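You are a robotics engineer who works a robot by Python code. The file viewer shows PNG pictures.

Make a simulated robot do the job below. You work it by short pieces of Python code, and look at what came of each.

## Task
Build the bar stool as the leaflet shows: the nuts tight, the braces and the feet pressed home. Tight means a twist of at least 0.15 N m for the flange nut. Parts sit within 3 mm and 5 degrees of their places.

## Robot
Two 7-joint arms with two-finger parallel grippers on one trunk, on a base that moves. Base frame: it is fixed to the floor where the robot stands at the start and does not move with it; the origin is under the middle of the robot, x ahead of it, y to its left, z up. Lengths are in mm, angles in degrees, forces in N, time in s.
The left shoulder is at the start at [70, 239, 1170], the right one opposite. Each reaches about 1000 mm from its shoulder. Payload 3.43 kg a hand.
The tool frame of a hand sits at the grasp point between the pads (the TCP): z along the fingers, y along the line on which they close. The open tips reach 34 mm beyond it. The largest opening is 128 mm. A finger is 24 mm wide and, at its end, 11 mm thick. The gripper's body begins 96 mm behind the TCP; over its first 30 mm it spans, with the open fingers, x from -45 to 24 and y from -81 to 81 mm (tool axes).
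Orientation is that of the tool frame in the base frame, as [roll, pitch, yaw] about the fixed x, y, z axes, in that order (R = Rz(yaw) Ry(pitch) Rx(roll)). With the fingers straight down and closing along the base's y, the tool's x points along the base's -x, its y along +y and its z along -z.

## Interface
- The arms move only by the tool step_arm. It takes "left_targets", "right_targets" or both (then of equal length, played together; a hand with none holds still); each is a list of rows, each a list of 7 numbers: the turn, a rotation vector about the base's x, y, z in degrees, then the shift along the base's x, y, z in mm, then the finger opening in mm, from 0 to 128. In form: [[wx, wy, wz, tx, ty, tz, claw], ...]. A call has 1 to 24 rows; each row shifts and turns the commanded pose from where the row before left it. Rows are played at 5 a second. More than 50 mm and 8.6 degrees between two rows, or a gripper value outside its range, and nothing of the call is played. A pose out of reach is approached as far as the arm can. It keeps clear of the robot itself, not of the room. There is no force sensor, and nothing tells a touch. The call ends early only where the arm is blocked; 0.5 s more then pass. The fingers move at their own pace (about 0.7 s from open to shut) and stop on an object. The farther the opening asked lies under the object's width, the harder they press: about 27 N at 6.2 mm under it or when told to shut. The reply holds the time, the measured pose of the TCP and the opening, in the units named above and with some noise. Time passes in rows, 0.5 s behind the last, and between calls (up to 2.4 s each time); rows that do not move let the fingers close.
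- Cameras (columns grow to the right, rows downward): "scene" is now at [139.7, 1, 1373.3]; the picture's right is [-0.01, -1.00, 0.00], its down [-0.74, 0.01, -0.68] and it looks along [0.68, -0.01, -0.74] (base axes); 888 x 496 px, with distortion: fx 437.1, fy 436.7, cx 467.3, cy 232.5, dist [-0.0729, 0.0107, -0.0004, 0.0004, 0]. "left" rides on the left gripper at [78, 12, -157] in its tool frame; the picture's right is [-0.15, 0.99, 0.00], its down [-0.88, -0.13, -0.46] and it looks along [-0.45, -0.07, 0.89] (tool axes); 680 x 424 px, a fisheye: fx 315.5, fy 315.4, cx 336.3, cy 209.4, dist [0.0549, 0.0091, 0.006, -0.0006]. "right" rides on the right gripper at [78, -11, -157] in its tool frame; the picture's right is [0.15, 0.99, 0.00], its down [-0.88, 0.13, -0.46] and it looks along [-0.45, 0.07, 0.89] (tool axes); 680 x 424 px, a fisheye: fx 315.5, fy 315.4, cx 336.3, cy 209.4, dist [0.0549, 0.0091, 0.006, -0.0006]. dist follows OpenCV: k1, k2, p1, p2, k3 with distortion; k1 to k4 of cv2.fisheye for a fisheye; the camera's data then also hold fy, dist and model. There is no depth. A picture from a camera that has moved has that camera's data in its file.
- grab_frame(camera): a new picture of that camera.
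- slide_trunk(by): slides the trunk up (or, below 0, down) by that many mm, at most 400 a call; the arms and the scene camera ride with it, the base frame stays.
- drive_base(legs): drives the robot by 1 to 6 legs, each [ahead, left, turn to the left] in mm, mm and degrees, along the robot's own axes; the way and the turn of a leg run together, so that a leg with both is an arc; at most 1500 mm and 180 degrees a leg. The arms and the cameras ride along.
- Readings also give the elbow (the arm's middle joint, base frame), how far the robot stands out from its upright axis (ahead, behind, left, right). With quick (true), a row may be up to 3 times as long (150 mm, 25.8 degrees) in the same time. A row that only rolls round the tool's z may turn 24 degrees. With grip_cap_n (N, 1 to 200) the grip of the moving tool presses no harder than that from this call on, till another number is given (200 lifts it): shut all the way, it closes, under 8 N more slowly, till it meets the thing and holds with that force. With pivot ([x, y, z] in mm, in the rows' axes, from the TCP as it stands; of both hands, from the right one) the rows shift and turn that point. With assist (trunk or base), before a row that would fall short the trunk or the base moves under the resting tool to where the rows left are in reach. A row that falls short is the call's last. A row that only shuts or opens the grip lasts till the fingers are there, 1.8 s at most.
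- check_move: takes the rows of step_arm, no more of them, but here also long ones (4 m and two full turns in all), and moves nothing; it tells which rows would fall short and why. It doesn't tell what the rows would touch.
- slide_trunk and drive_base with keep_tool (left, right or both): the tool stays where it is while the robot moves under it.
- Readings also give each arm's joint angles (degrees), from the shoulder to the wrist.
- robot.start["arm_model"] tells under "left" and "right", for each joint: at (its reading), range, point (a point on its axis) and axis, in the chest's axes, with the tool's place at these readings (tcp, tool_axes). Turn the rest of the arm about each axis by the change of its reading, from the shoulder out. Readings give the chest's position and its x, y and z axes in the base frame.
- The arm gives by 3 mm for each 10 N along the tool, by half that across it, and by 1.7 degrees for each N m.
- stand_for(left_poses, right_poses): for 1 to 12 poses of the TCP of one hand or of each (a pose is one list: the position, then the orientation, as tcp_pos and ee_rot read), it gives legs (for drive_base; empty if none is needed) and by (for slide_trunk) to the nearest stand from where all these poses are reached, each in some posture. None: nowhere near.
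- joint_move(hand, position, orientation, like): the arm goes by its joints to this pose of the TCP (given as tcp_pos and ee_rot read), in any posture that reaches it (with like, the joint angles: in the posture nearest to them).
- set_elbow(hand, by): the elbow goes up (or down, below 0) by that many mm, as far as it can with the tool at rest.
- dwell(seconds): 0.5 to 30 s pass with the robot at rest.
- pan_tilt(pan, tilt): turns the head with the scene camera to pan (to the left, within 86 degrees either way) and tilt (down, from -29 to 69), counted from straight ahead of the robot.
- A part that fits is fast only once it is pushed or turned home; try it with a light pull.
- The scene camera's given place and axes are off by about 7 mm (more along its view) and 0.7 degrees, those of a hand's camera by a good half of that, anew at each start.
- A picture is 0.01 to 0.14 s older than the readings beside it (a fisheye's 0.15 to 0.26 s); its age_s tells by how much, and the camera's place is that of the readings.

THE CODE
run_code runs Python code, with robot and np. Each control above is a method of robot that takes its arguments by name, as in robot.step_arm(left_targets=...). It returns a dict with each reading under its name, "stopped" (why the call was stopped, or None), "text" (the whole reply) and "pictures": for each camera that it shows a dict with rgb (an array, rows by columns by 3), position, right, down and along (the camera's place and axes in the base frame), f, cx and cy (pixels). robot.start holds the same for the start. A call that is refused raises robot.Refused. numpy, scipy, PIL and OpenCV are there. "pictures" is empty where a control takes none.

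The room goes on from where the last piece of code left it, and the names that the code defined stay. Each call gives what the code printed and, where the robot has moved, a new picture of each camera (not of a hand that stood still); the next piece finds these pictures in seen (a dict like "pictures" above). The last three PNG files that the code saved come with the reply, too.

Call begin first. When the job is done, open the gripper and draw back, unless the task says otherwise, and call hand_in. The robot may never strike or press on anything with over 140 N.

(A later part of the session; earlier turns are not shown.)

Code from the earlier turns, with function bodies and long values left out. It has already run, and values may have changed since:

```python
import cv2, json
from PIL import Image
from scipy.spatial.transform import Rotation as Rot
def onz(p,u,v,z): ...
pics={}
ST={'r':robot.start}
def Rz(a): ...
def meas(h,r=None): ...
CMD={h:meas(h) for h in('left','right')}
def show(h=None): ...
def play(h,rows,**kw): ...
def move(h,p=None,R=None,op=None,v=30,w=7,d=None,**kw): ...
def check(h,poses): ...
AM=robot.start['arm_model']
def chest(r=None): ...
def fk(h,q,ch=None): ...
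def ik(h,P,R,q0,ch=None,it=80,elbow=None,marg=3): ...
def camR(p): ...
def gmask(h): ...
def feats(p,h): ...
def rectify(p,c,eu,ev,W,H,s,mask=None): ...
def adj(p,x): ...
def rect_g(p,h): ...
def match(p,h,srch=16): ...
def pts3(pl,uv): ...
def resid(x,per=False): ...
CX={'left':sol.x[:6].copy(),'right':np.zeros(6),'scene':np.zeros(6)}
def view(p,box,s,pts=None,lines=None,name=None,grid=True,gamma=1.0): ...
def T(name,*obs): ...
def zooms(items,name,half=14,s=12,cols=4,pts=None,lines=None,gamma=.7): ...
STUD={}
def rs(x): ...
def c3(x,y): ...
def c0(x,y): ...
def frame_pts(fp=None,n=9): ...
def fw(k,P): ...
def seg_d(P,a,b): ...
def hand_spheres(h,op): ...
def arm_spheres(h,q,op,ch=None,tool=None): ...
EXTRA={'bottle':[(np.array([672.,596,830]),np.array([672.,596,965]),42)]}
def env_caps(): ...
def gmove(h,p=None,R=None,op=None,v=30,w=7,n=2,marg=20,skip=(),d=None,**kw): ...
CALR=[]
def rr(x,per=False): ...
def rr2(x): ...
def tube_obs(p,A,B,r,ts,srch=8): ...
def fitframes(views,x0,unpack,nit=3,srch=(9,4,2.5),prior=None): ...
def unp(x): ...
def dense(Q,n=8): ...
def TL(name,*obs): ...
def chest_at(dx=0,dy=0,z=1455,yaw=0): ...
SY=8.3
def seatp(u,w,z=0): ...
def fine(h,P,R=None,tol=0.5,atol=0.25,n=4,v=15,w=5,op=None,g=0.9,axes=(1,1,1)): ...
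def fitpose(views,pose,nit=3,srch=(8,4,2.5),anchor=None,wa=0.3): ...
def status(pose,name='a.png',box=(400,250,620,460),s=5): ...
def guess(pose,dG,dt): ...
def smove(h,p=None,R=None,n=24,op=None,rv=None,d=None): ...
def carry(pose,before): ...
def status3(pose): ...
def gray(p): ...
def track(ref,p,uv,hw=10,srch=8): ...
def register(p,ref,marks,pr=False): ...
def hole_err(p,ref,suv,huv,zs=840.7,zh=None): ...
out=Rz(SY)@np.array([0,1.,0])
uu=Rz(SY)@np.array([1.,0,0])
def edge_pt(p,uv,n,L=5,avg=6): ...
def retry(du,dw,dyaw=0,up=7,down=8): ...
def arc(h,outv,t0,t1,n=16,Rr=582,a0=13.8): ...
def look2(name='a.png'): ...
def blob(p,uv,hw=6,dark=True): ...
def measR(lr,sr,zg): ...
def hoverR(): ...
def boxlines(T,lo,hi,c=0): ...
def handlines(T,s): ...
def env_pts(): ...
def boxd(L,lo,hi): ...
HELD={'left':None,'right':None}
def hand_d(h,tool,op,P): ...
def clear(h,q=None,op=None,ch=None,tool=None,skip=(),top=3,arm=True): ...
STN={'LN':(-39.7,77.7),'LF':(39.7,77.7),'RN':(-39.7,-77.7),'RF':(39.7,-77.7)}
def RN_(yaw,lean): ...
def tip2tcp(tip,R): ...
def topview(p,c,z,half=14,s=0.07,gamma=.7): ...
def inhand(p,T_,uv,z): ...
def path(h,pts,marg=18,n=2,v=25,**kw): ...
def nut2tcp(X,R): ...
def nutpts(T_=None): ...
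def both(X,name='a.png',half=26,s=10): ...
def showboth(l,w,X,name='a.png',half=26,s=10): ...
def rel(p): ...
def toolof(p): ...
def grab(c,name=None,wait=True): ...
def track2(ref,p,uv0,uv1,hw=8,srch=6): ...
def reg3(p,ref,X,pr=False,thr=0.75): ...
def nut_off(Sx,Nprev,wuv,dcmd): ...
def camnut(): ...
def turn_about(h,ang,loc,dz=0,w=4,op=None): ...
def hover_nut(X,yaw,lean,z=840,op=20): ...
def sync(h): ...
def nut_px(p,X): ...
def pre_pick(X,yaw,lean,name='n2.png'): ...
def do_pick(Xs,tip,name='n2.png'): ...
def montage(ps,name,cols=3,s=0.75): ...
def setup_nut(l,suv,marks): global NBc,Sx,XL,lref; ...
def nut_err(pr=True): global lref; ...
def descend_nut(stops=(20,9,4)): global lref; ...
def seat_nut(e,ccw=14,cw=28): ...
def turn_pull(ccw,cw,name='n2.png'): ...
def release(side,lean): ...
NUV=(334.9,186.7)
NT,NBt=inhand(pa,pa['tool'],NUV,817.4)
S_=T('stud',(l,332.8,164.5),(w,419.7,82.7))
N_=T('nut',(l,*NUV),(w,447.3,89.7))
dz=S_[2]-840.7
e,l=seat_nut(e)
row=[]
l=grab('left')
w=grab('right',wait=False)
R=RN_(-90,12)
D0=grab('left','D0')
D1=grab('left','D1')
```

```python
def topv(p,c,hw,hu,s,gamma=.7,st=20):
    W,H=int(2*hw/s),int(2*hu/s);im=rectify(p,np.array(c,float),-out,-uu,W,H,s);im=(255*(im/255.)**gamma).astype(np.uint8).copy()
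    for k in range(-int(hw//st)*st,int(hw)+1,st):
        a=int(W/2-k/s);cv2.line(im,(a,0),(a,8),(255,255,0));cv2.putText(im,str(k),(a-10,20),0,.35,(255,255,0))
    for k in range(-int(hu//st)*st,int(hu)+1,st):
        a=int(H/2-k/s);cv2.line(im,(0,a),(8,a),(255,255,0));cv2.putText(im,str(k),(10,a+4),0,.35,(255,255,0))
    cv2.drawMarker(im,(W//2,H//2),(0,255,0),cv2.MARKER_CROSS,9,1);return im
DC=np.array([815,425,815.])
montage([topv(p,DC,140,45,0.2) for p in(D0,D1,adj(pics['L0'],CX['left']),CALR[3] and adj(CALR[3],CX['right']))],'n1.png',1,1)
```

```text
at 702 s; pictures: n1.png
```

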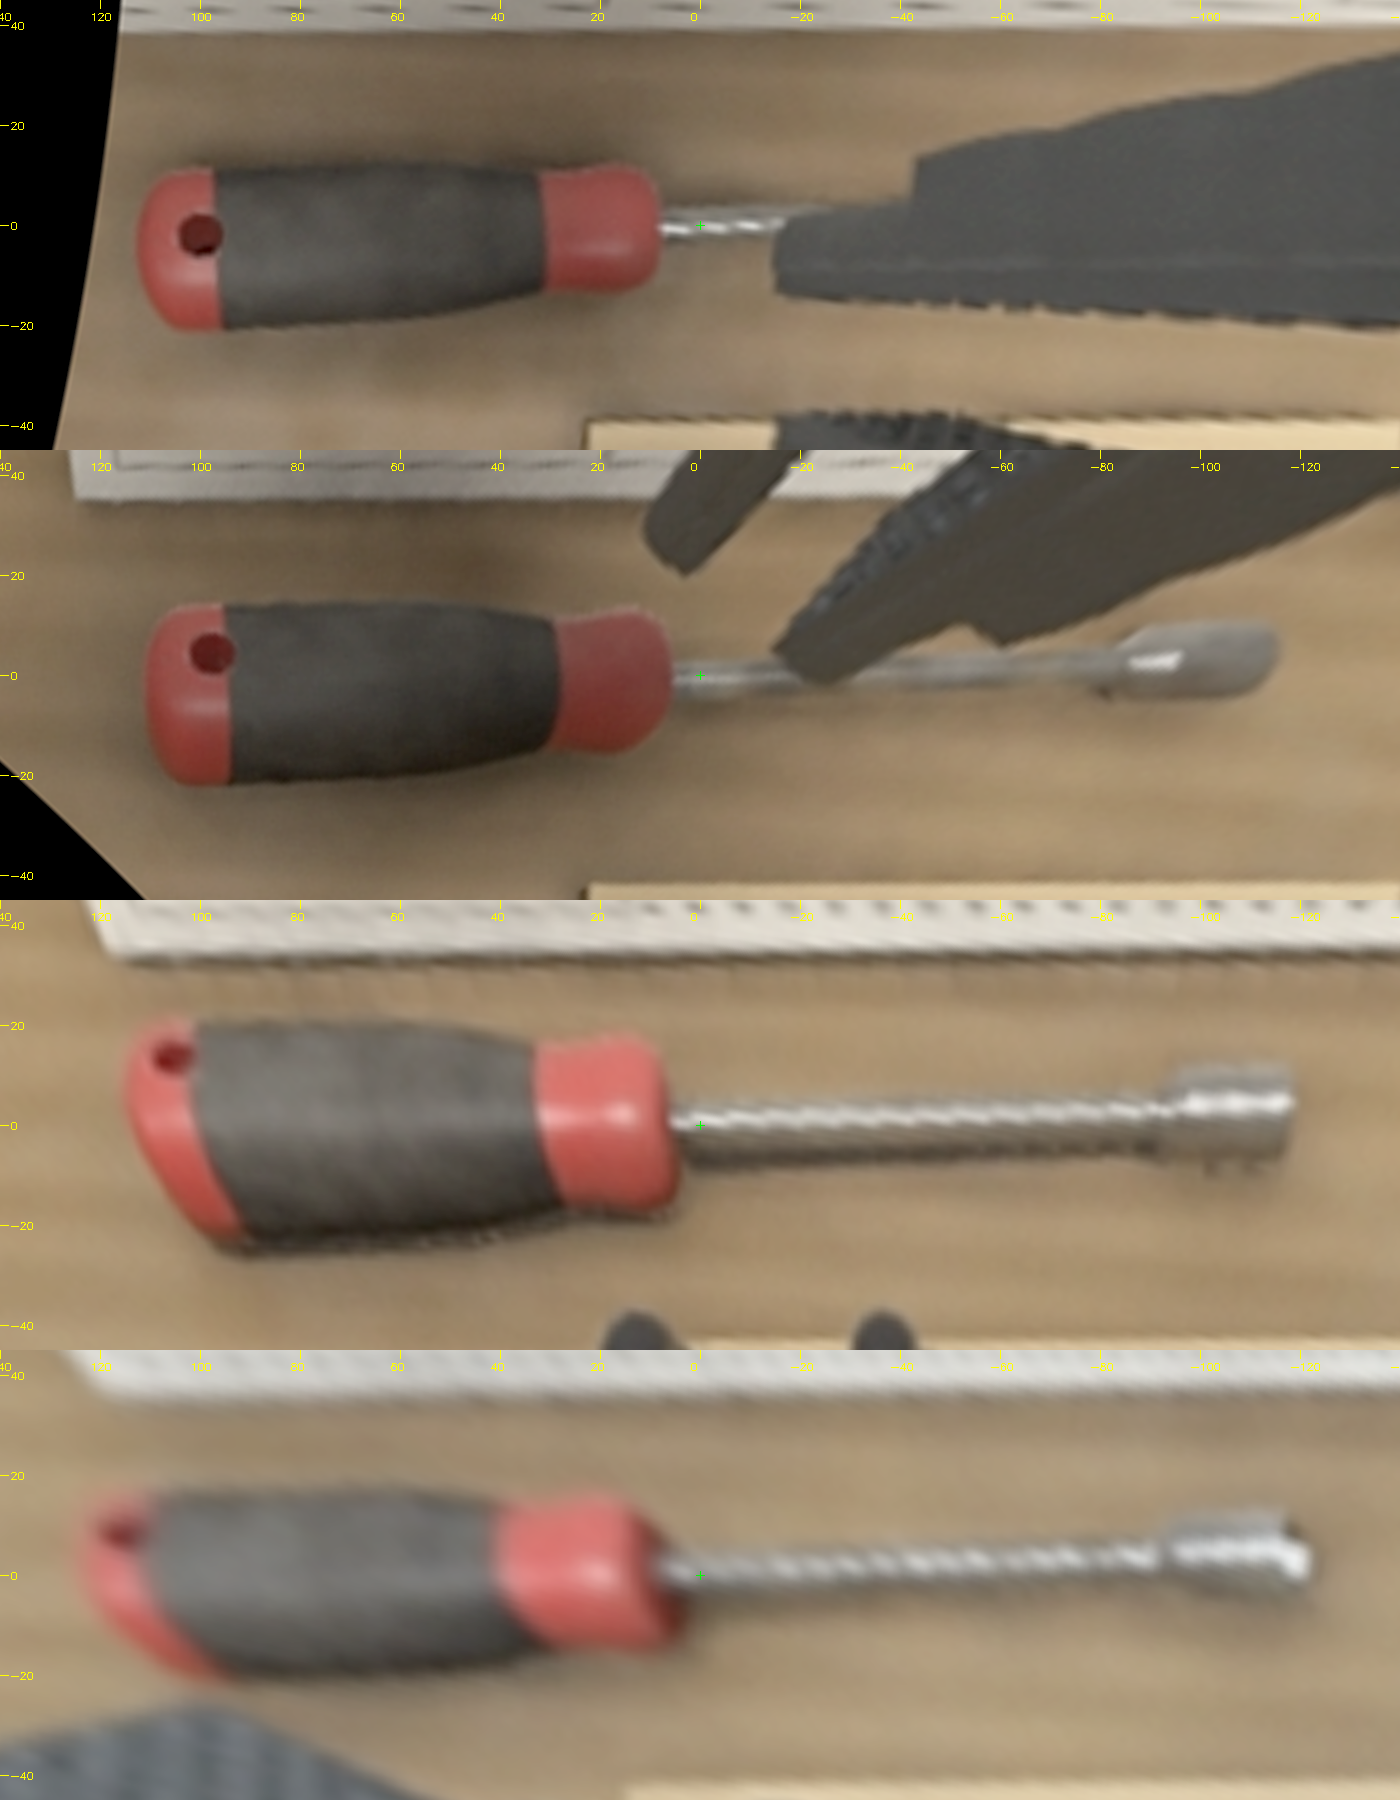

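```python
def toseat(P): return Rz(-SY)@(np.array(P,float)-seatp(0,0,0))
Pe,re,ne=env_pts();mk_=np.char.startswith(ne,'frame');PF,rF=Pe[mk_],re[mk_]
def armclear(sh,wr,swiv,side=-1):
    L1,L2=434.,335.;d=wr-sh;D=np.linalg.norm(d)
    if D>755: return None
    a=(L1*L1-L2*L2+D*D)/(2*D);r=np.sqrt(L1*L1-a*a);d/=D
    hz=np.cross([0,0,1.],d);hz/=np.linalg.norm(hz);up=np.cross(d,hz)
    el=sh+a*d+r*(np.cos(np.radians(swiv))*hz*side+np.sin(np.radians(swiv))*up)
    f=el+(wr-el)*0.3
    c=min((seg_d(PF,f,wr)-46-rF).min(),(seg_d(PF,el,f)-55-rF).min(),(seg_d(PF,sh,el)-62-rF).min())
    return c,el
for k,(u,w_) in STN.items():
    wr=seatp(u,w_,447);res=[]
    for bx in range(-150,201,50):
        for by in range(-100,451,50):
            for z in(1200,1280,1360,1450):
                sh=np.array([bx+71.,by-239,z]);cs=[armclear(sh,wr,s) for s in(-10,10,30)]
                if cs[0] is None or np.linalg.norm(wr-sh)>725: continue
                res.append((round(min(c[0] for c in cs)),bx,by,z,round(np.linalg.norm(wr-sh)),toseat(cs[1][1]).round().tolist()))
    res.sort(key=lambda x:-x[0]);print(k)
    for r_ in res[:3]+[x for x in res if x[2]<=0][:3]+[x for x in res if x[2]>=200][:3]: print('  ',r_)
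```

```text
LN
   (49, -100, 300, 1450, 668, [-316.0, -82.0, 550.0])
   (45, -150, 200, 1360, 711, [-331.0, -77.0, 507.0])
   (44, -150, 150, 1360, 722, [-327.0, -84.0, 505.0])
   (-8, -100, 0, 1280, 724, [-291.0, -142.0, 471.0])
   (-16, 50, -50, 1200, 628, [-158.0, -236.0, 454.0])
   (-16, 100, -100, 1200, 623, [-117.0, -248.0, 454.0])
   (49, -100, 300, 1450, 668, [-316.0, -82.0, 550.0])
   (45, -150, 200, 1360, 711, [-331.0, -77.0, 507.0])
   (44, -100, 350, 1280, 645, [-334.0, -77.0, 484.0])
LF
   (55, 0, 450, 1450, 655, [-260.0, -30.0, 551.0])
   (53, -50, 350, 1450, 695, [-258.0, -38.0, 547.0])
   (51, -50, 400, 1360, 680, [-271.0, -28.0, 512.0])
   (-4, 100, -100, 1200, 689, [-119.0, -217.0, 444.0])
   (-15, 150, -100, 1200, 651, [-68.0, -239.0, 450.0])
   (-16, 100, -50, 1200, 658, [-108.0, -223.0, 449.0])
   (55, 0, 450, 1450, 655, [-260.0, -30.0, 551.0])
   (53, -50, 350, 1450, 695, [-258.0, -38.0, 547.0])
   (51, -50, 400, 1360, 680, [-271.0, -28.0, 512.0])
RN
   (23, 0, -100, 1200, 635, [-224.0, -358.0, 453.0])
   (23, 50, -100, 1200, 591, [-179.0, -382.0, 459.0])
   (20, 0, -50, 1200, 615, [-229.0, -354.0, 455.0])
   (23, 0, -100, 1200, 635, [-224.0, -358.0, 453.0])
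   (23, 50, -100, 1200, 591, [-179.0, -382.0, 459.0])
   (20, 0, -50, 1200, 615, [-229.0, -354.0, 455.0])
   (7, -100, 400, 1450, 724, [-360.0, -57.0, 542.0])
   (5, -100, 450, 1200, 725, [-371.0, -27.0, 436.0])
   (4, -50, 450, 1450, 696, [-359.0, -64.0, 547.0])
RF
   (29, 50, -100, 1200, 666, [-169.0, -340.0, 448.0])
   (24, 0, -100, 1200, 711, [-213.0, -298.0, 439.0])
   (23, 0, -50, 1200, 692, [-213.0, -298.0, 443.0])
   (29, 50, -100, 1200, 666, [-169.0, -340.0, 448.0])
   (24, 0, -100, 1200, 711, [-213.0, -298.0, 439.0])
   (23, 0, -50, 1200, 692, [-213.0, -298.0, 443.0])
   (20, 0, 450, 1450, 718, [-280.0, -47.0, 544.0])
   (-3, 0, 400, 1450, 701, [-280.0, -91.0, 546.0])
   (-5, 0, 450, 1360, 701, [-289.0, -63.0, 509.0])
at 702 s; pictures: none, as the robot has not moved
```

```python
import inspect, time
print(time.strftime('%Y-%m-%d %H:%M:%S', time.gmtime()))
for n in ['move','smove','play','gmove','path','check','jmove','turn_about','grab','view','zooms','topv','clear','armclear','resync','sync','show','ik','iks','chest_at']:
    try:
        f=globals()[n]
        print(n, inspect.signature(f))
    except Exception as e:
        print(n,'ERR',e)
show('left'); show('right')
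ps=grab('scene','s0'); pl=grab('left','l0'); pr=grab('right','r0')
view(ps,name='a.png'); view(pl,name='b.png'); view(pr,name='c.png')
```

```text
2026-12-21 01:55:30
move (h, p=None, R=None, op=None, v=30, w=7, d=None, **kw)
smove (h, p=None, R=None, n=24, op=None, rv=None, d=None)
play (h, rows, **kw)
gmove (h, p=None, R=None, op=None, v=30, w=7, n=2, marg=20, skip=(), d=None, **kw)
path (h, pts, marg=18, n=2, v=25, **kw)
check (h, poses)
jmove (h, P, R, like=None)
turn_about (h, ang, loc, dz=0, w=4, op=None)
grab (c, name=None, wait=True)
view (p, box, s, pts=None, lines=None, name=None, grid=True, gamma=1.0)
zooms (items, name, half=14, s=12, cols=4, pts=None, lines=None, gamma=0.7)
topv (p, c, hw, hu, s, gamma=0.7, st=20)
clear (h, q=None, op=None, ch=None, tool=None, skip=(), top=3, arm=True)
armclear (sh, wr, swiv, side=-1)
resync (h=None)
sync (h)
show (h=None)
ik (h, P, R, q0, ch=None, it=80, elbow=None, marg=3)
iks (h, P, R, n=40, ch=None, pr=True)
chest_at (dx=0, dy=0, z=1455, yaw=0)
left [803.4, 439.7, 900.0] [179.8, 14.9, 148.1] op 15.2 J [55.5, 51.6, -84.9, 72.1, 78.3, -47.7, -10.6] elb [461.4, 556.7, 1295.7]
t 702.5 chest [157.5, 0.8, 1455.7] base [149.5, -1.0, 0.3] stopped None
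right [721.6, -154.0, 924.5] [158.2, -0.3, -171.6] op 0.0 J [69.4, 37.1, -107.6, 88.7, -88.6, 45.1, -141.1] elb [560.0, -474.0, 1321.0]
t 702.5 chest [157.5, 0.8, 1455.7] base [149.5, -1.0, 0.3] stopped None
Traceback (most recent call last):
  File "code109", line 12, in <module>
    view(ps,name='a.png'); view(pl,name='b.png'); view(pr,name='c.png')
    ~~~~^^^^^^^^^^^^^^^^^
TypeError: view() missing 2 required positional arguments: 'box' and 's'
at 704 s; pictures: scene
```

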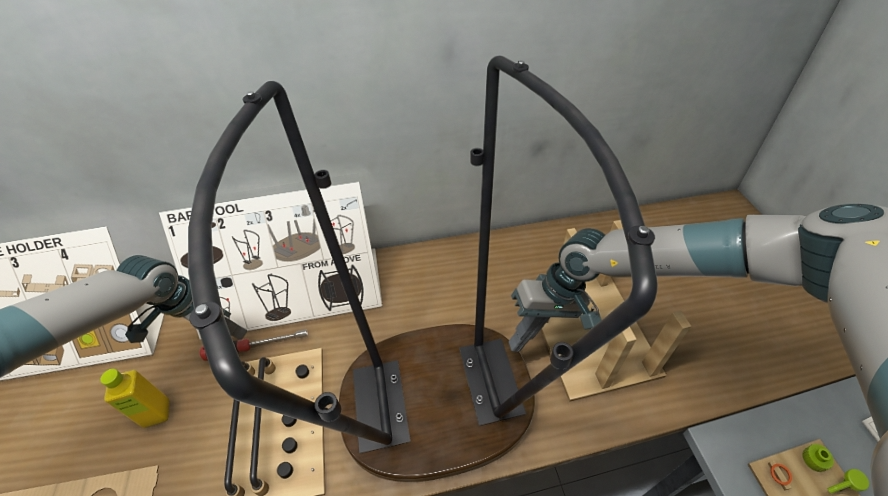

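```python
def full(p,name,s=1.5,gamma=0.8,pts=None,lines=None):
    H,W=p['rgb'].shape[:2]
    return view(p,(0,0,W,H),s,name=name,gamma=gamma,pts=pts,lines=lines)
full(pl,'b.png'); full(pr,'c.png')
```

```text
at 704 s; pictures: b.png, c.png
```

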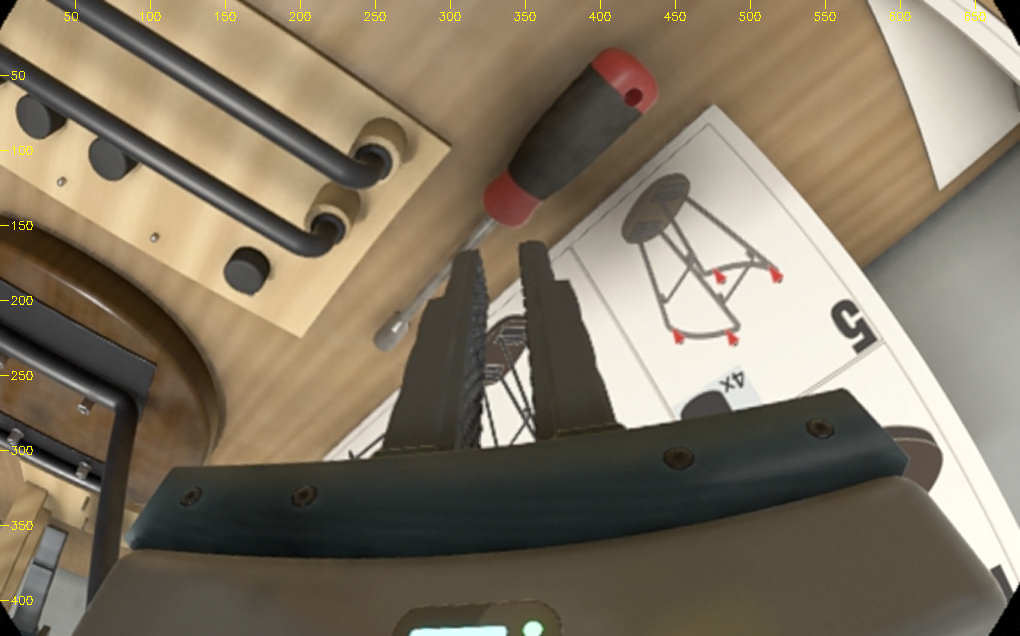

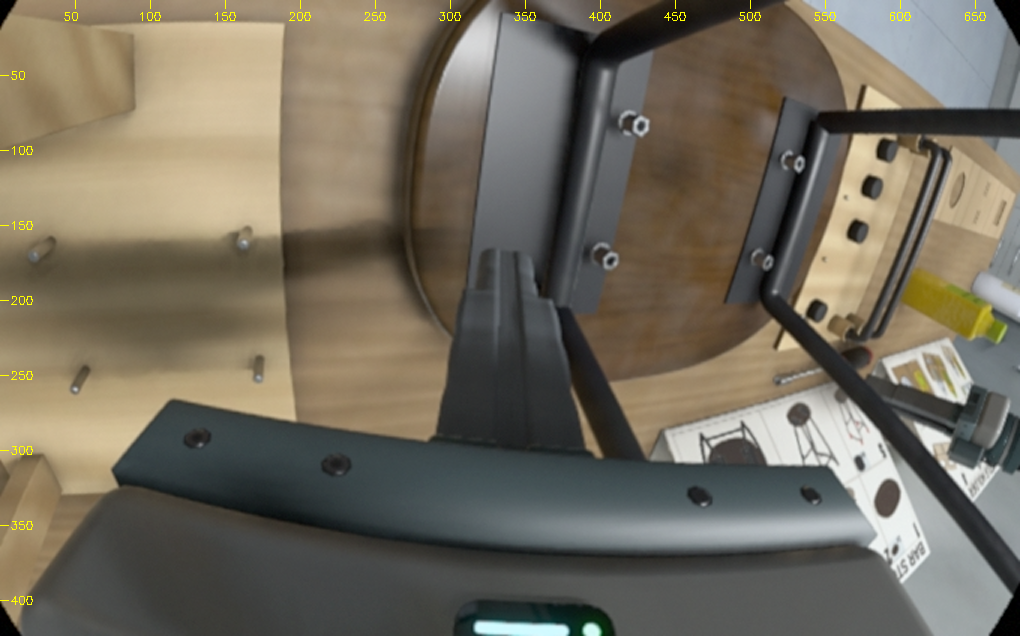

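```python
def drv(w,u=None,z=815.5):
    if u is None: u=-4+(100-w)*8/210
    P=DC+out*w+uu*u;P=P.copy();P[2]=z;return P
q0=ST['r']['left_joint angles']
for lean in (0,):
  for yaw in (-88,):
    for w in (20,28,40):
        P=drv(w,z=838.5);R=RN_(yaw,lean)
        q,e=ik('left',P,R,q0)
        print(w,P.round(1),q.round(),round(e,4),clear('left',q,45,tool=(P,R),top=5))
print(EXTRA['leaflet'][:3],len(EXTRA['leaflet']))
check('left',[(drv(28,z=900),RN_(-88,0)),(drv(28,z=838.5),RN_(-88,0))])
```

```text
20 [811.2 444.7 838.5] [ 57.  36. -90.  46.  84. -57. -69.] 0.0001 [(-11, ('finger', 'leaflet')), (11, ('finger', 'braces')), (24, ('body', 'leaflet')), (73, ('flange', 'leaflet')), (76, ('body', 'braces'))]
28 [809.7 452.5 838.5] [ 57.  37. -90.  45.  85. -57. -70.] 0.0001 [(-11, ('finger', 'leaflet')), (13, ('finger', 'braces')), (24, ('body', 'leaflet')), (73, ('flange', 'leaflet')), (76, ('body', 'braces'))]
40 [807.5 464.3 838.5] [ 57.  37. -90.  44.  85. -57. -71.] 0.0 [(-10, ('finger', 'leaflet')), (20, ('finger', 'braces')), (24, ('body', 'leaflet')), (74, ('flange', 'leaflet')), (77, ('body', 'braces'))]
[(array([890.04704972, 158.71830136, 804.64874619]), array([1032.6834596 ,  179.16638015, 1056.31664372]), 15), (array([882.89704972, 208.71830136, 804.64874619]), array([1025.5334596 ,  229.16638015, 1056.31664372]), 15), (array([875.74704972, 258.71830136, 804.64874619]), array([1018.3834596 ,  279.16638015, 1056.31664372]), 15)] 9
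every row is in reach
at 704 s; pictures: scene
```

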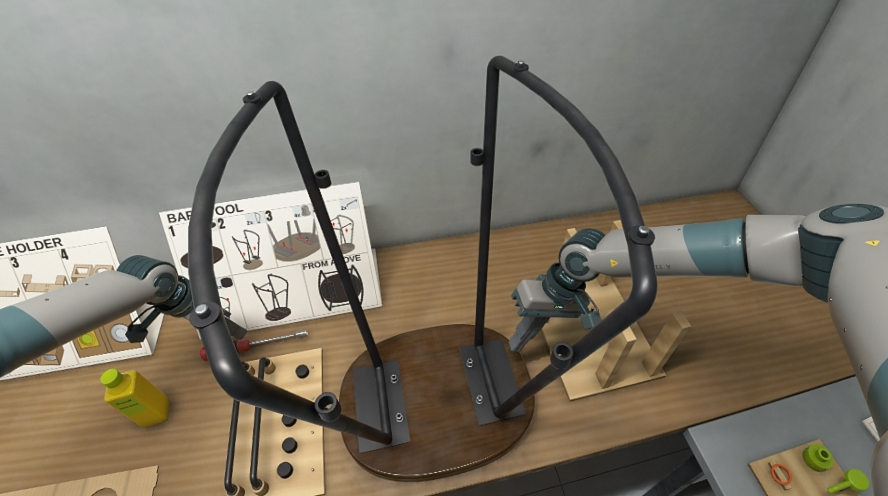

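```python
RD=RN_(-88,0)
r=gmove('left',drv(28,z=895),RD,op=38,v=20,w=6,marg=10)
show('left')
D2=grab('left')
full(D2,'a.png',lines=[np.array([drv(-118),drv(112)]),(np.array([drv(28,z=815.5)-uu*30,drv(28)+uu*30]),1)])
Image.fromarray(topv(D2,[815,425,815.5],140,70,0.25)).save('b.png')
```

```text
left [813.3, 453.2, 895.0] [-179.9, 0.1, 100.4] op 38.2 J [61.6, 42.9, -90.3, 58.3, 82.0, -62.2, -62.4] elb [515.0, 512.2, 1293.2]
t 709.4 chest [158.2, 1.6, 1454.4] base [149.5, -1.0, 0.3] stopped None
at 710 s; pictures: scene, left, a.png, b.png
```

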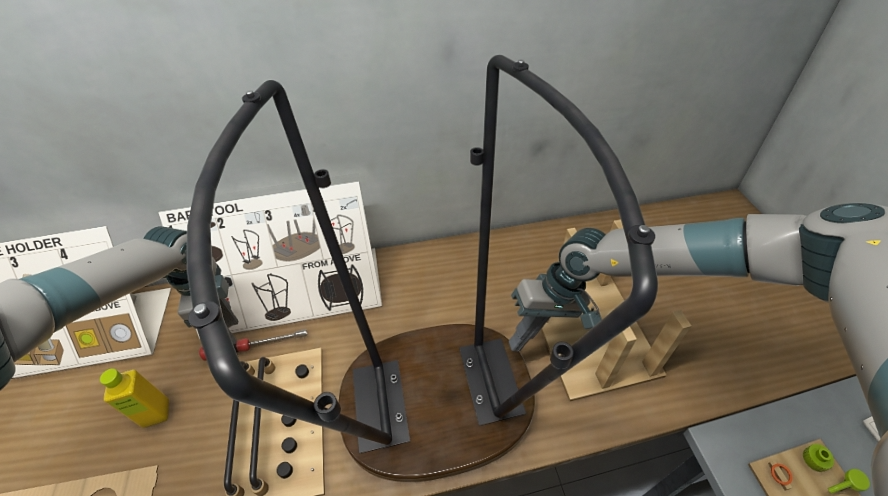

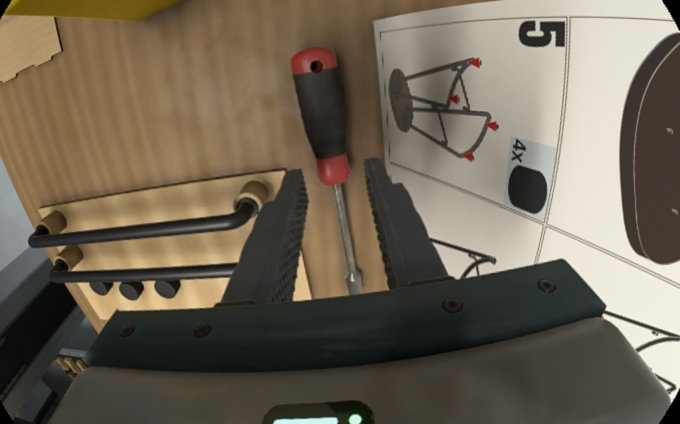

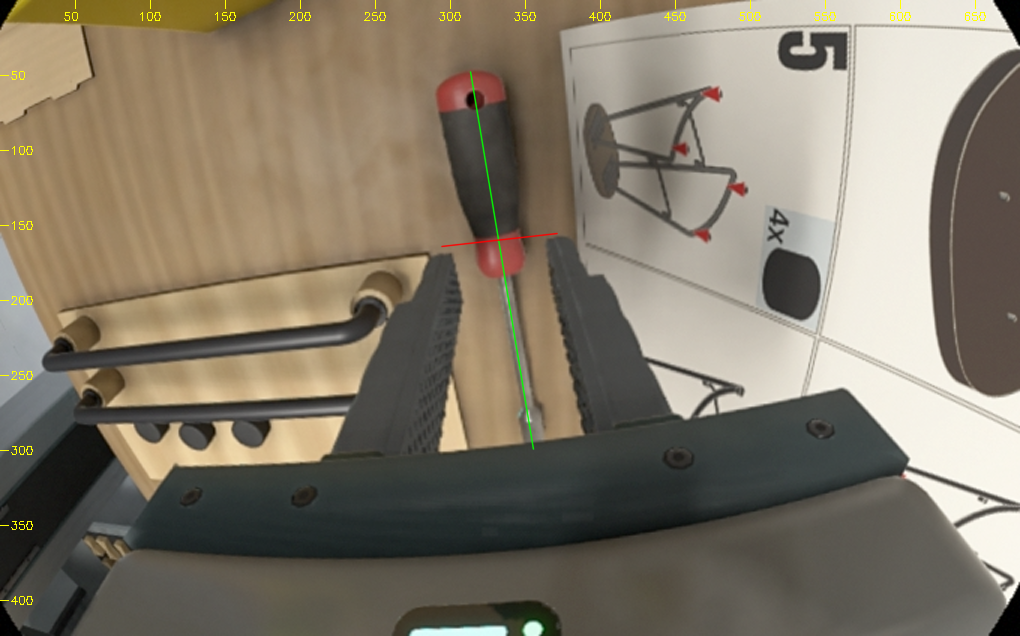

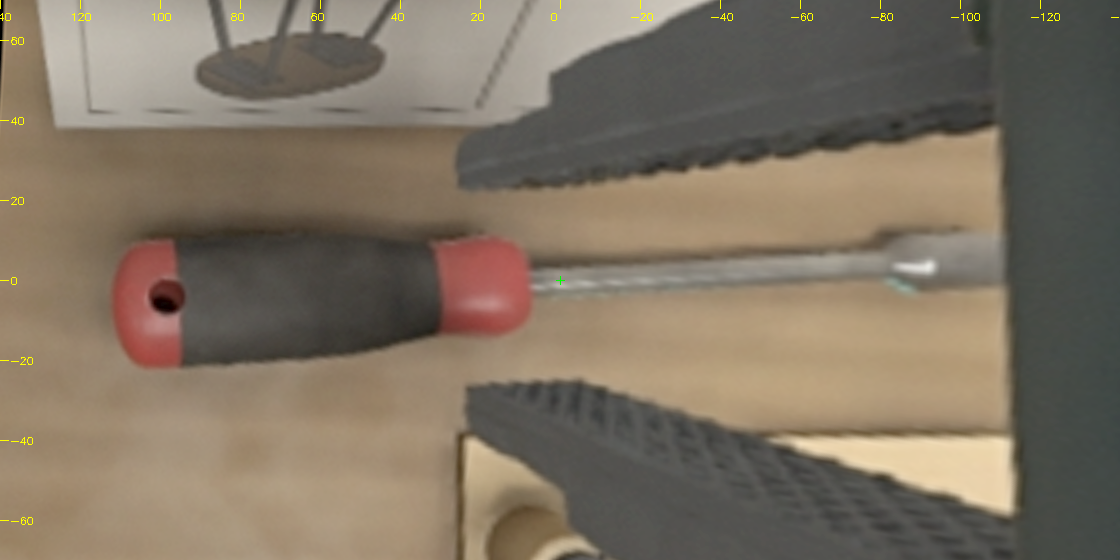

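```python
r=move('left',drv(28,z=860),RD,op=38,v=12)
p1=grab('left')
r=move('left',drv(28,z=840),RD,op=38,v=7)
p2=grab('left');show('left')
montage([view(p,(250,40,430,300),3,gamma=.8,lines=[np.array([drv(-118),drv(112)])]) for p in (p1,p2)],'a.png',2,1)
```

```text
left [814.3, 450.2, 839.3] [-179.8, 0.1, 100.4] op 38.2 J [56.9, 37.2, -88.5, 46.7, 83.0, -58.3, -68.6] elb [521.0, 472.8, 1256.2]
t 713.2 chest [158.4, 1.4, 1454.3] base [149.5, -1.0, 0.3] stopped None
at 713 s; pictures: scene, left, a.png
```

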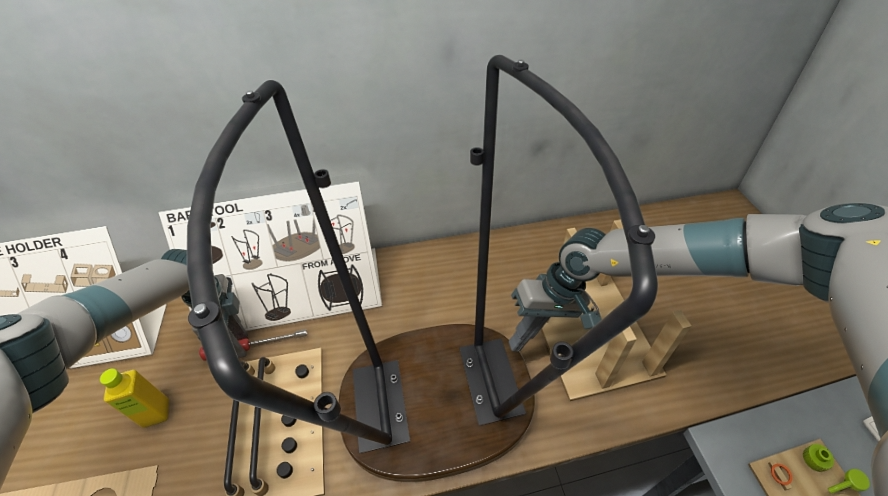

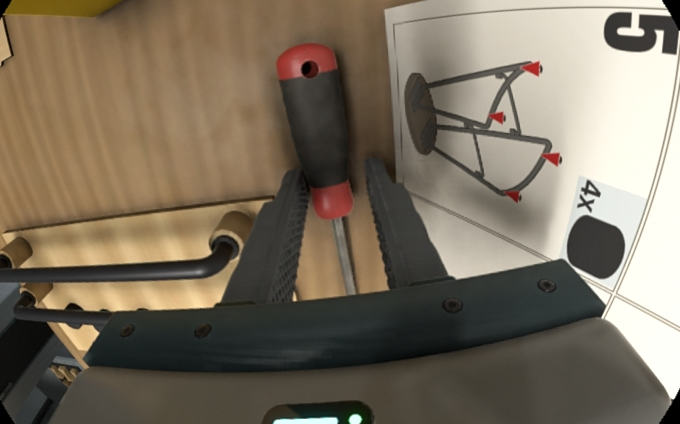

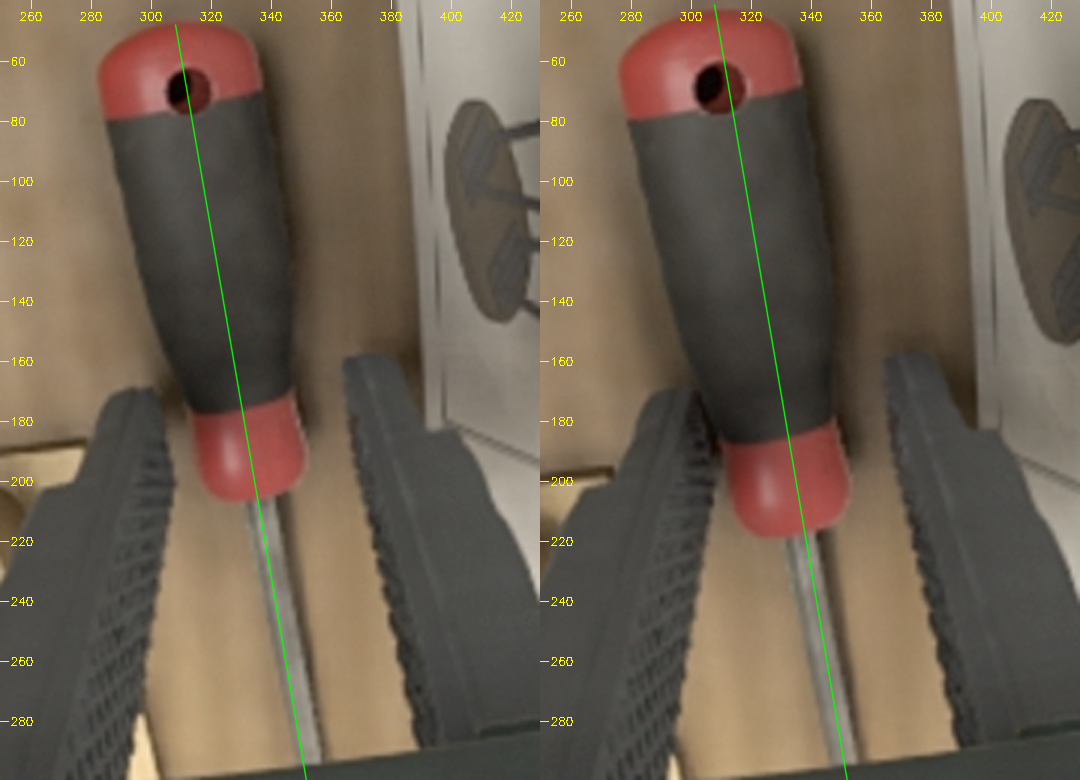

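```python
r=move('left',d=-uu*3.8+out*1.0+[0,0,-0.8],v=3)
DPICK=(CMD['left'][0].copy(),CMD['left'][1].copy(),meas('left'))
p0=grab('left');DG0=p0
play('left',[[0,0,0,0,0,0,28]]*2+[[0,0,0,0,0,0,0]]*4)
p1=grab('left');show('left')
r=smove('left',d=[0,0,25],n=8)
p2=grab('left');show('left')
montage([view(p,(250,30,430,300),3,gamma=.8) for p in (p0,p1,p2)],'a.png',3,1)
```

```text
left [809.8, 450.1, 840.2] [-180.0, -0.2, 100.0] op 26.8 J [56.9, 37.9, -88.8, 48.4, 82.2, -58.3, -67.6] elb [520.6, 477.8, 1259.6]
t 716.6 chest [158.3, 1.2, 1454.4] base [149.5, -1.0, 0.3] stopped None
left [809.3, 451.9, 864.0] [-180.0, -0.2, 100.1] op 27.1 J [58.5, 40.5, -88.7, 53.6, 81.1, -60.5, -64.9] elb [518.6, 494.0, 1273.0]
t 719.2 chest [158.5, 1.5, 1454.3] base [149.5, -1.0, 0.3] stopped None
at 719 s; pictures: scene, left, a.png
```

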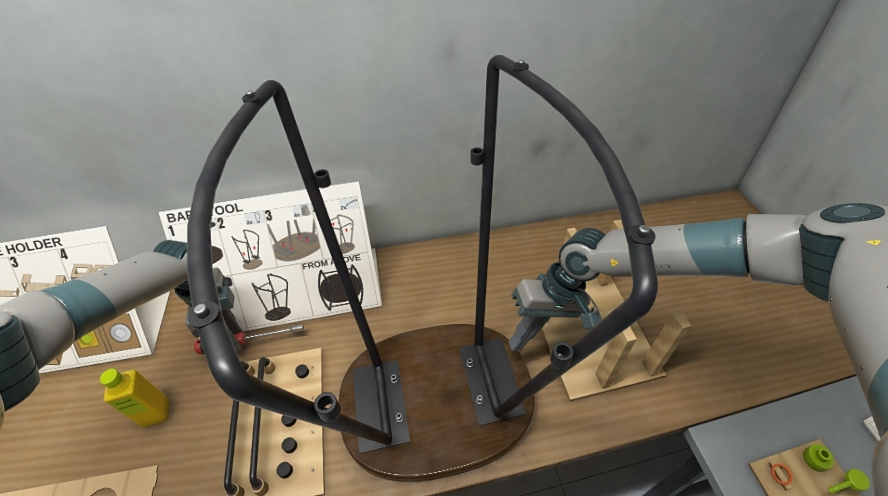

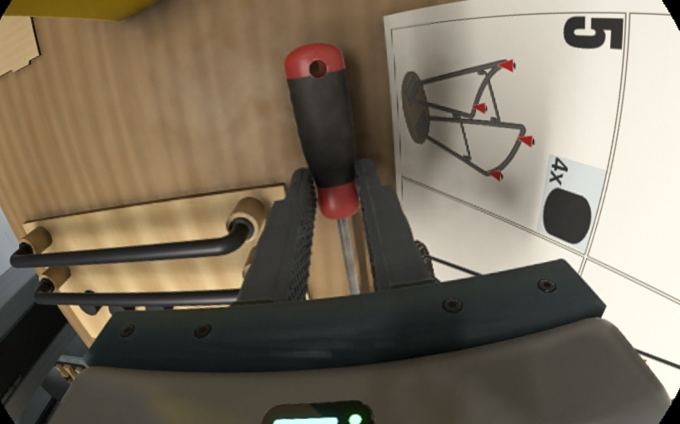

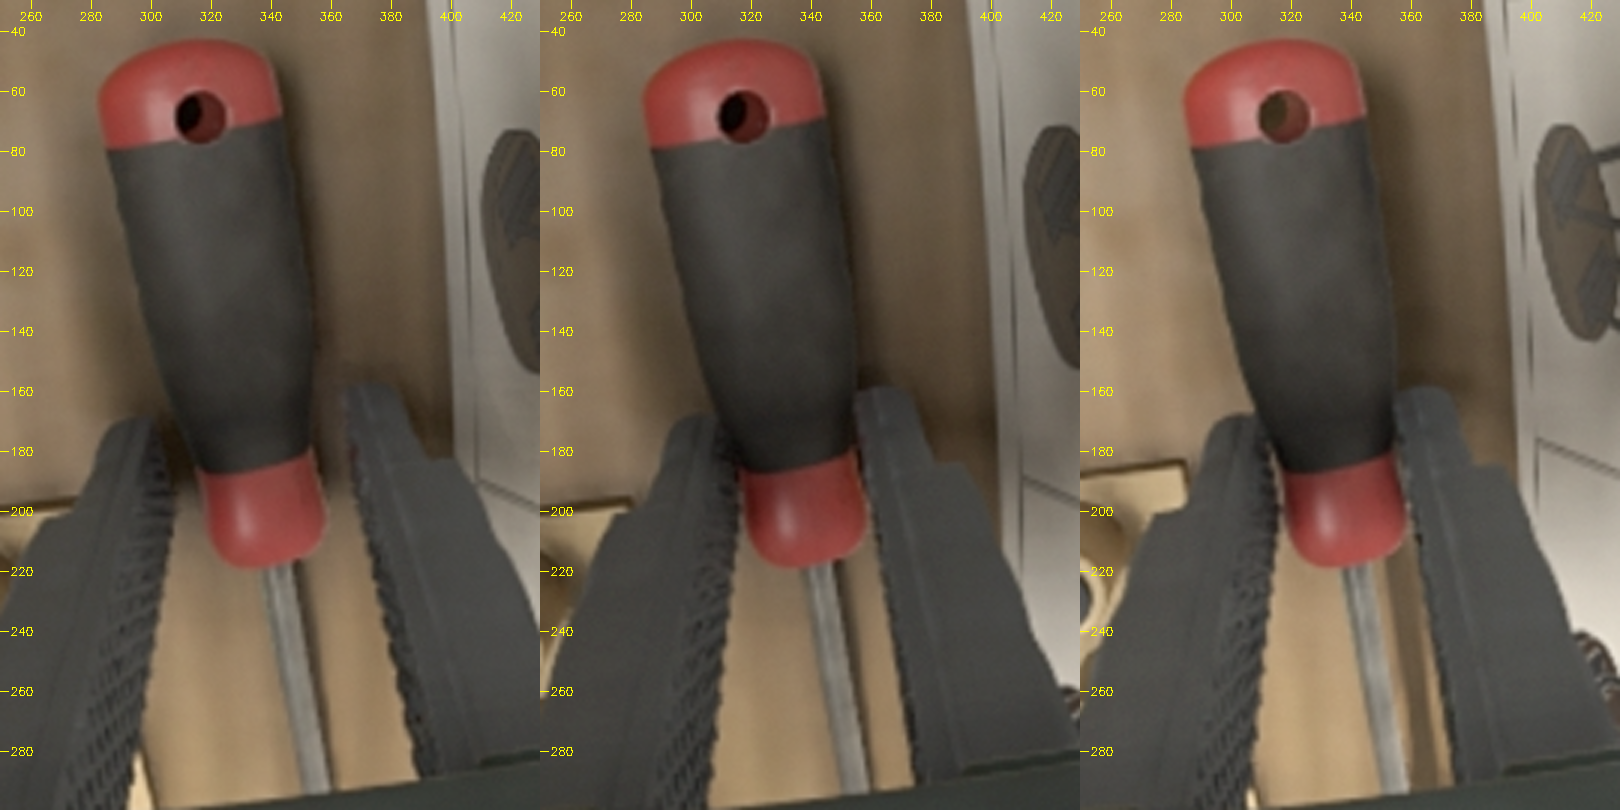

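```python
HELD['left']=[((-10,0,23.5),(70,0,23.5),16),((-140,0,23.5),(-10,0,23.5),7)]
r=gmove('left',d=-uu*20+[0,0,70],v=20,marg=10)
r=gmove('left',d=-uu*60+[0,0,110],v=25,marg=15)
show('left');print(clear('left'))
for h in ['right']:
    m=AM[h]
    for i in range(7): print(i,m['at'][i],np.round(m['point'][i],1),np.round(m['axis'][i],3))
    print(m['tcp'],m['tool_axes'])
    p,R,pts,ax=fk(h,np.zeros(7),(np.zeros(3),np.eye(3)))
    print(p.round(1),R.round(2));print(pts.round(1));print(ax.round(3))
```

```text
left [732.2, 439.2, 1044.1] [-180.0, -0.2, 100.0] op 27.0 J [71.0, 60.7, -89.4, 94.7, 79.0, -75.0, -44.7] elb [446.3, 597.5, 1380.4]
t 723.6 chest [157.2, 1.4, 1452.6] base [149.5, -1.0, 0.3] stopped None
[(57, ('held', 'bottle')), (117, ('finger', 'bottle')), (128, ('held', 'frame1'))]
0 99.57 [  66.  -165.1    0.3] [ 0.    -1.    -0.002]
1 17.7 [ 6.600e+01 -2.413e+02  2.000e-01] [ 0.17   0.002 -0.986]
2 -70.45 [ 186.7 -280.4   20.9] [ 0.939 -0.304  0.161]
3 116.58 [ 475.6 -342.4   81.6] [-0.26  -0.32   0.911]
4 -71.29 [ 482.8 -237.1  120.7] [-0.218  0.938  0.268]
5 105.49 [432.8 -22.3 182. ] [-0.974 -0.225 -0.005]
6 -76.95 [433.1 -22.2 127. ] [ 0.005  0.002 -1.   ]
[434.0, -21.9, -54.0] [[-1.0, 0.0008, -0.005], [0.0008, 1.0, 0.0018], [0.005, 0.0018, -1.0]]
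[   69.3  -239.7 -1000.9] [[-1.  0.  0.]
 [ 0.  1.  0.]
 [-0.  0. -1.]]
[[ 6.600e+01 -1.651e+02  3.000e-01]
 [ 6.600e+01 -2.413e+02  2.000e-01]
 [ 6.650e+01 -2.411e+02 -1.284e+02]
 [ 1.001e+02 -2.406e+02 -4.281e+02]
 [ 6.780e+01 -2.404e+02 -5.360e+02]
 [ 6.850e+01 -2.401e+02 -7.649e+02]
 [ 6.870e+01 -2.400e+02 -8.199e+02]]
[[ 0.    -1.    -0.002]
 [-1.     0.    -0.003]
 [ 0.003  0.002 -1.   ]
 [-0.    -1.    -0.002]
 [ 0.003  0.002 -1.   ]
 [ 0.    -1.    -0.002]
 [ 0.003  0.002 -1.   ]]
at 724 s; pictures: scene, left
```

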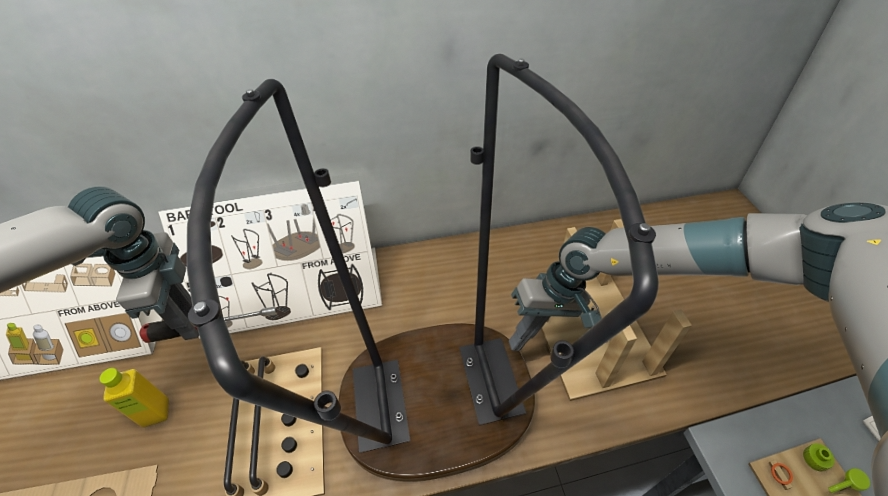

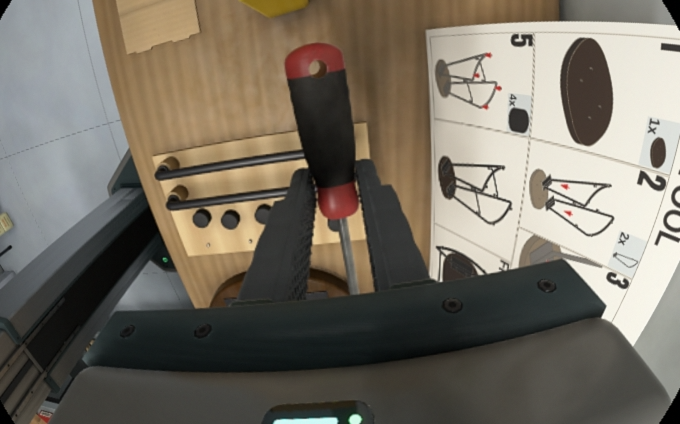

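```python
Z0={}
for h in ['left','right']:
    p,R,pts,ax=fk(h,np.zeros(7),(np.zeros(3),np.eye(3)))
    Z0[h]=dict(S=pts[1],E=pts[3],W=pts[5],ax=np.round(ax),Rt=np.round(R),L=np.linalg.norm(p-pts[5]))
    print(h,np.round(ax).tolist(),Z0[h]['L'])
RG=np.array(AM['right']['range'])
def rv_(a,t): return Rot.from_rotvec(np.array(a)*t).as_matrix()
def wrap(a): return (a+180)%360-180
def aik(h,P,R,ch,swivs):
    """analytic ik; swivel 0 = elbow level and outward, + = up. gives list of (swiv,q)"""
    z=Z0[h];c,Rc=ch;W=Rc.T@(P-R[:,2]*z['L']-c);Rt=Rc.T@R
    S=z['S'];a=z['E']-S;b=z['W']-z['E'];a=a*[1,0,1];b=b*[1,0,1];D=np.linalg.norm(W-S);La,Lb=np.linalg.norm(a),np.linalg.norm(b)
    cs=(D*D-La*La-Lb*Lb)/(2*La*Lb)
    if abs(cs)>1: return []
    g=np.arccos(cs);g0=np.arccos(a@b/La/Lb);ax=z['ax']
    q4=g+g0
    if abs(np.linalg.norm(a+rv_(ax[3],q4)@b)-D)>1: q4=g-g0
    R4=rv_(ax[3],q4);w=a+R4@b;e1=w/np.linalg.norm(w);e2=a-e1*(a@e1);e2/=np.linalg.norm(e2);F0=np.c_[e1,e2,np.cross(e1,e2)]
    d=(W-S)/D;hz=np.cross([0,0,1.],d);hz/=np.linalg.norm(hz);up=np.cross(d,hz);side=1 if h=='left' else -1
    res=[]
    for sw in swivs:
        n=np.cos(np.radians(sw))*hz*side+np.sin(np.radians(sw))*up
        Ru=np.c_[d,n,np.cross(d,n)]@F0.T
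        e=Rot.from_matrix(Ru).as_euler('YXZ',degrees=True)
        e2_=Rot.from_matrix((Ru@R4).T@Rt@z['Rt'].T).as_euler('ZYZ',degrees=True)
        for A in (e,np.array([e[0]+180,180-e[1],e[2]+180])):
            for B in (e2_,np.array([e2_[0]+180,-e2_[1],e2_[2]+180])):
                q=wrap(np.array([A[0]*ax[0][1],A[1]*ax[1][0],A[2]*ax[2][2],np.degrees(q4),B[0]*ax[4][2],B[1]*ax[5][1],B[2]*ax[6][2]]))
                m=np.minimum(q-RG[:,0],RG[:,1]-q)[:6].min()
                if m>0: res.append((sw,q,m))
    return res
for h in ['left','right']:
    P,R=meas(h)
    for sw,q,m in aik(h,P,R,chest(),range(-30,91,15)): print(h,sw,q.round(),round(m),np.linalg.norm(fk(h,q)[0]-P).round(1),fk(h,q)[2][3].round())
```

```text
left [[0.0, -1.0, -0.0], [1.0, -0.0, 0.0], [-0.0, -0.0, 1.0], [0.0, -1.0, -0.0], [-0.0, -0.0, 1.0], [0.0, -1.0, -0.0], [-0.0, -0.0, 1.0]] 236.0057992716147
right [[0.0, -1.0, -0.0], [-1.0, 0.0, -0.0], [0.0, 0.0, -1.0], [-0.0, -1.0, -0.0], [0.0, 0.0, -1.0], [0.0, -1.0, -0.0], [0.0, 0.0, -1.0]] 236.00338765907577
left -30 [  36.   49.  -32.   94.   57. -102.  -56.] 13 2.5 [ 416.  550. 1229.]
left -30 [  36.   49.  -32.   94. -123.  102.  124.] 13 2.4 [ 416.  550. 1229.]
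left -15 [ 46.  56. -52.  94.  67. -91. -50.] 24 3.0 [ 424.  580. 1287.]
left -15 [  46.   56.  -52.   94. -113.   91.  130.] 24 2.8 [ 424.  580. 1287.]
left 0 [ 63.  60. -78.  94.  76. -80. -47.] 35 3.3 [ 439.  595. 1350.]
left 0 [  63.   60.  -78.   94. -104.   80.  133.] 35 3.2 [ 439.  595. 1350.]
left 15 [  82.   60. -106.   94.   84.  -68.  -44.] 41 3.7 [ 461.  594. 1412.]
left 15 [  82.   60. -106.   94.  -96.   68.  136.] 41 3.5 [ 461.  594. 1412.]
left 30 [  98.   55. -131.   94.   93.  -56.  -44.] 16 3.9 [ 487.  577. 1471.]
left 30 [  98.   55. -131.   94.  -87.   56.  136.] 16 3.8 [ 487.  577. 1471.]
right -30 [ 37.  33. -53.  88.  67. -78.  31.] 37 1.8 [ 468. -447. 1166.]
right -30 [  37.   33.  -53.   88. -113.   78. -149.] 37 1.9 [ 468. -447. 1166.]
right -15 [ 47.  37. -71.  88.  75. -67.  35.] 48 2.3 [ 498. -471. 1216.]
right -15 [  47.   37.  -71.   88. -105.   67. -145.] 48 2.4 [ 498. -471. 1216.]
right 0 [ 59.  38. -90.  88.  84. -56.  38.] 56 2.8 [ 530. -479. 1269.]
right 0 [  59.   38.  -90.   88.  -96.   56. -142.] 56 2.9 [ 530. -479. 1269.]
right 15 [  71.   37. -109.   88.   93.  -45.   38.] 38 3.2 [ 562. -471. 1322.]
right 15 [  71.   37. -109.   88.  -87.   45. -142.] 38 3.3 [ 562. -471. 1322.]
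right 30 [  81.   33. -126.   88.  105.  -33.   35.] 21 3.6 [ 591. -447. 1372.]
right 30 [  81.   33. -126.   88.  -75.   33. -145.] 21 3.7 [ 591. -447. 1372.]
right 45 [  88.   26. -142.   88.  123.  -23.   25.] 5 4.0 [ 617. -409. 1414.]
right 45 [  88.   26. -142.   88.  -57.   23. -155.] 5 4.0 [ 617. -409. 1414.]
at 724 s; pictures: none, as the robot has not moved
```

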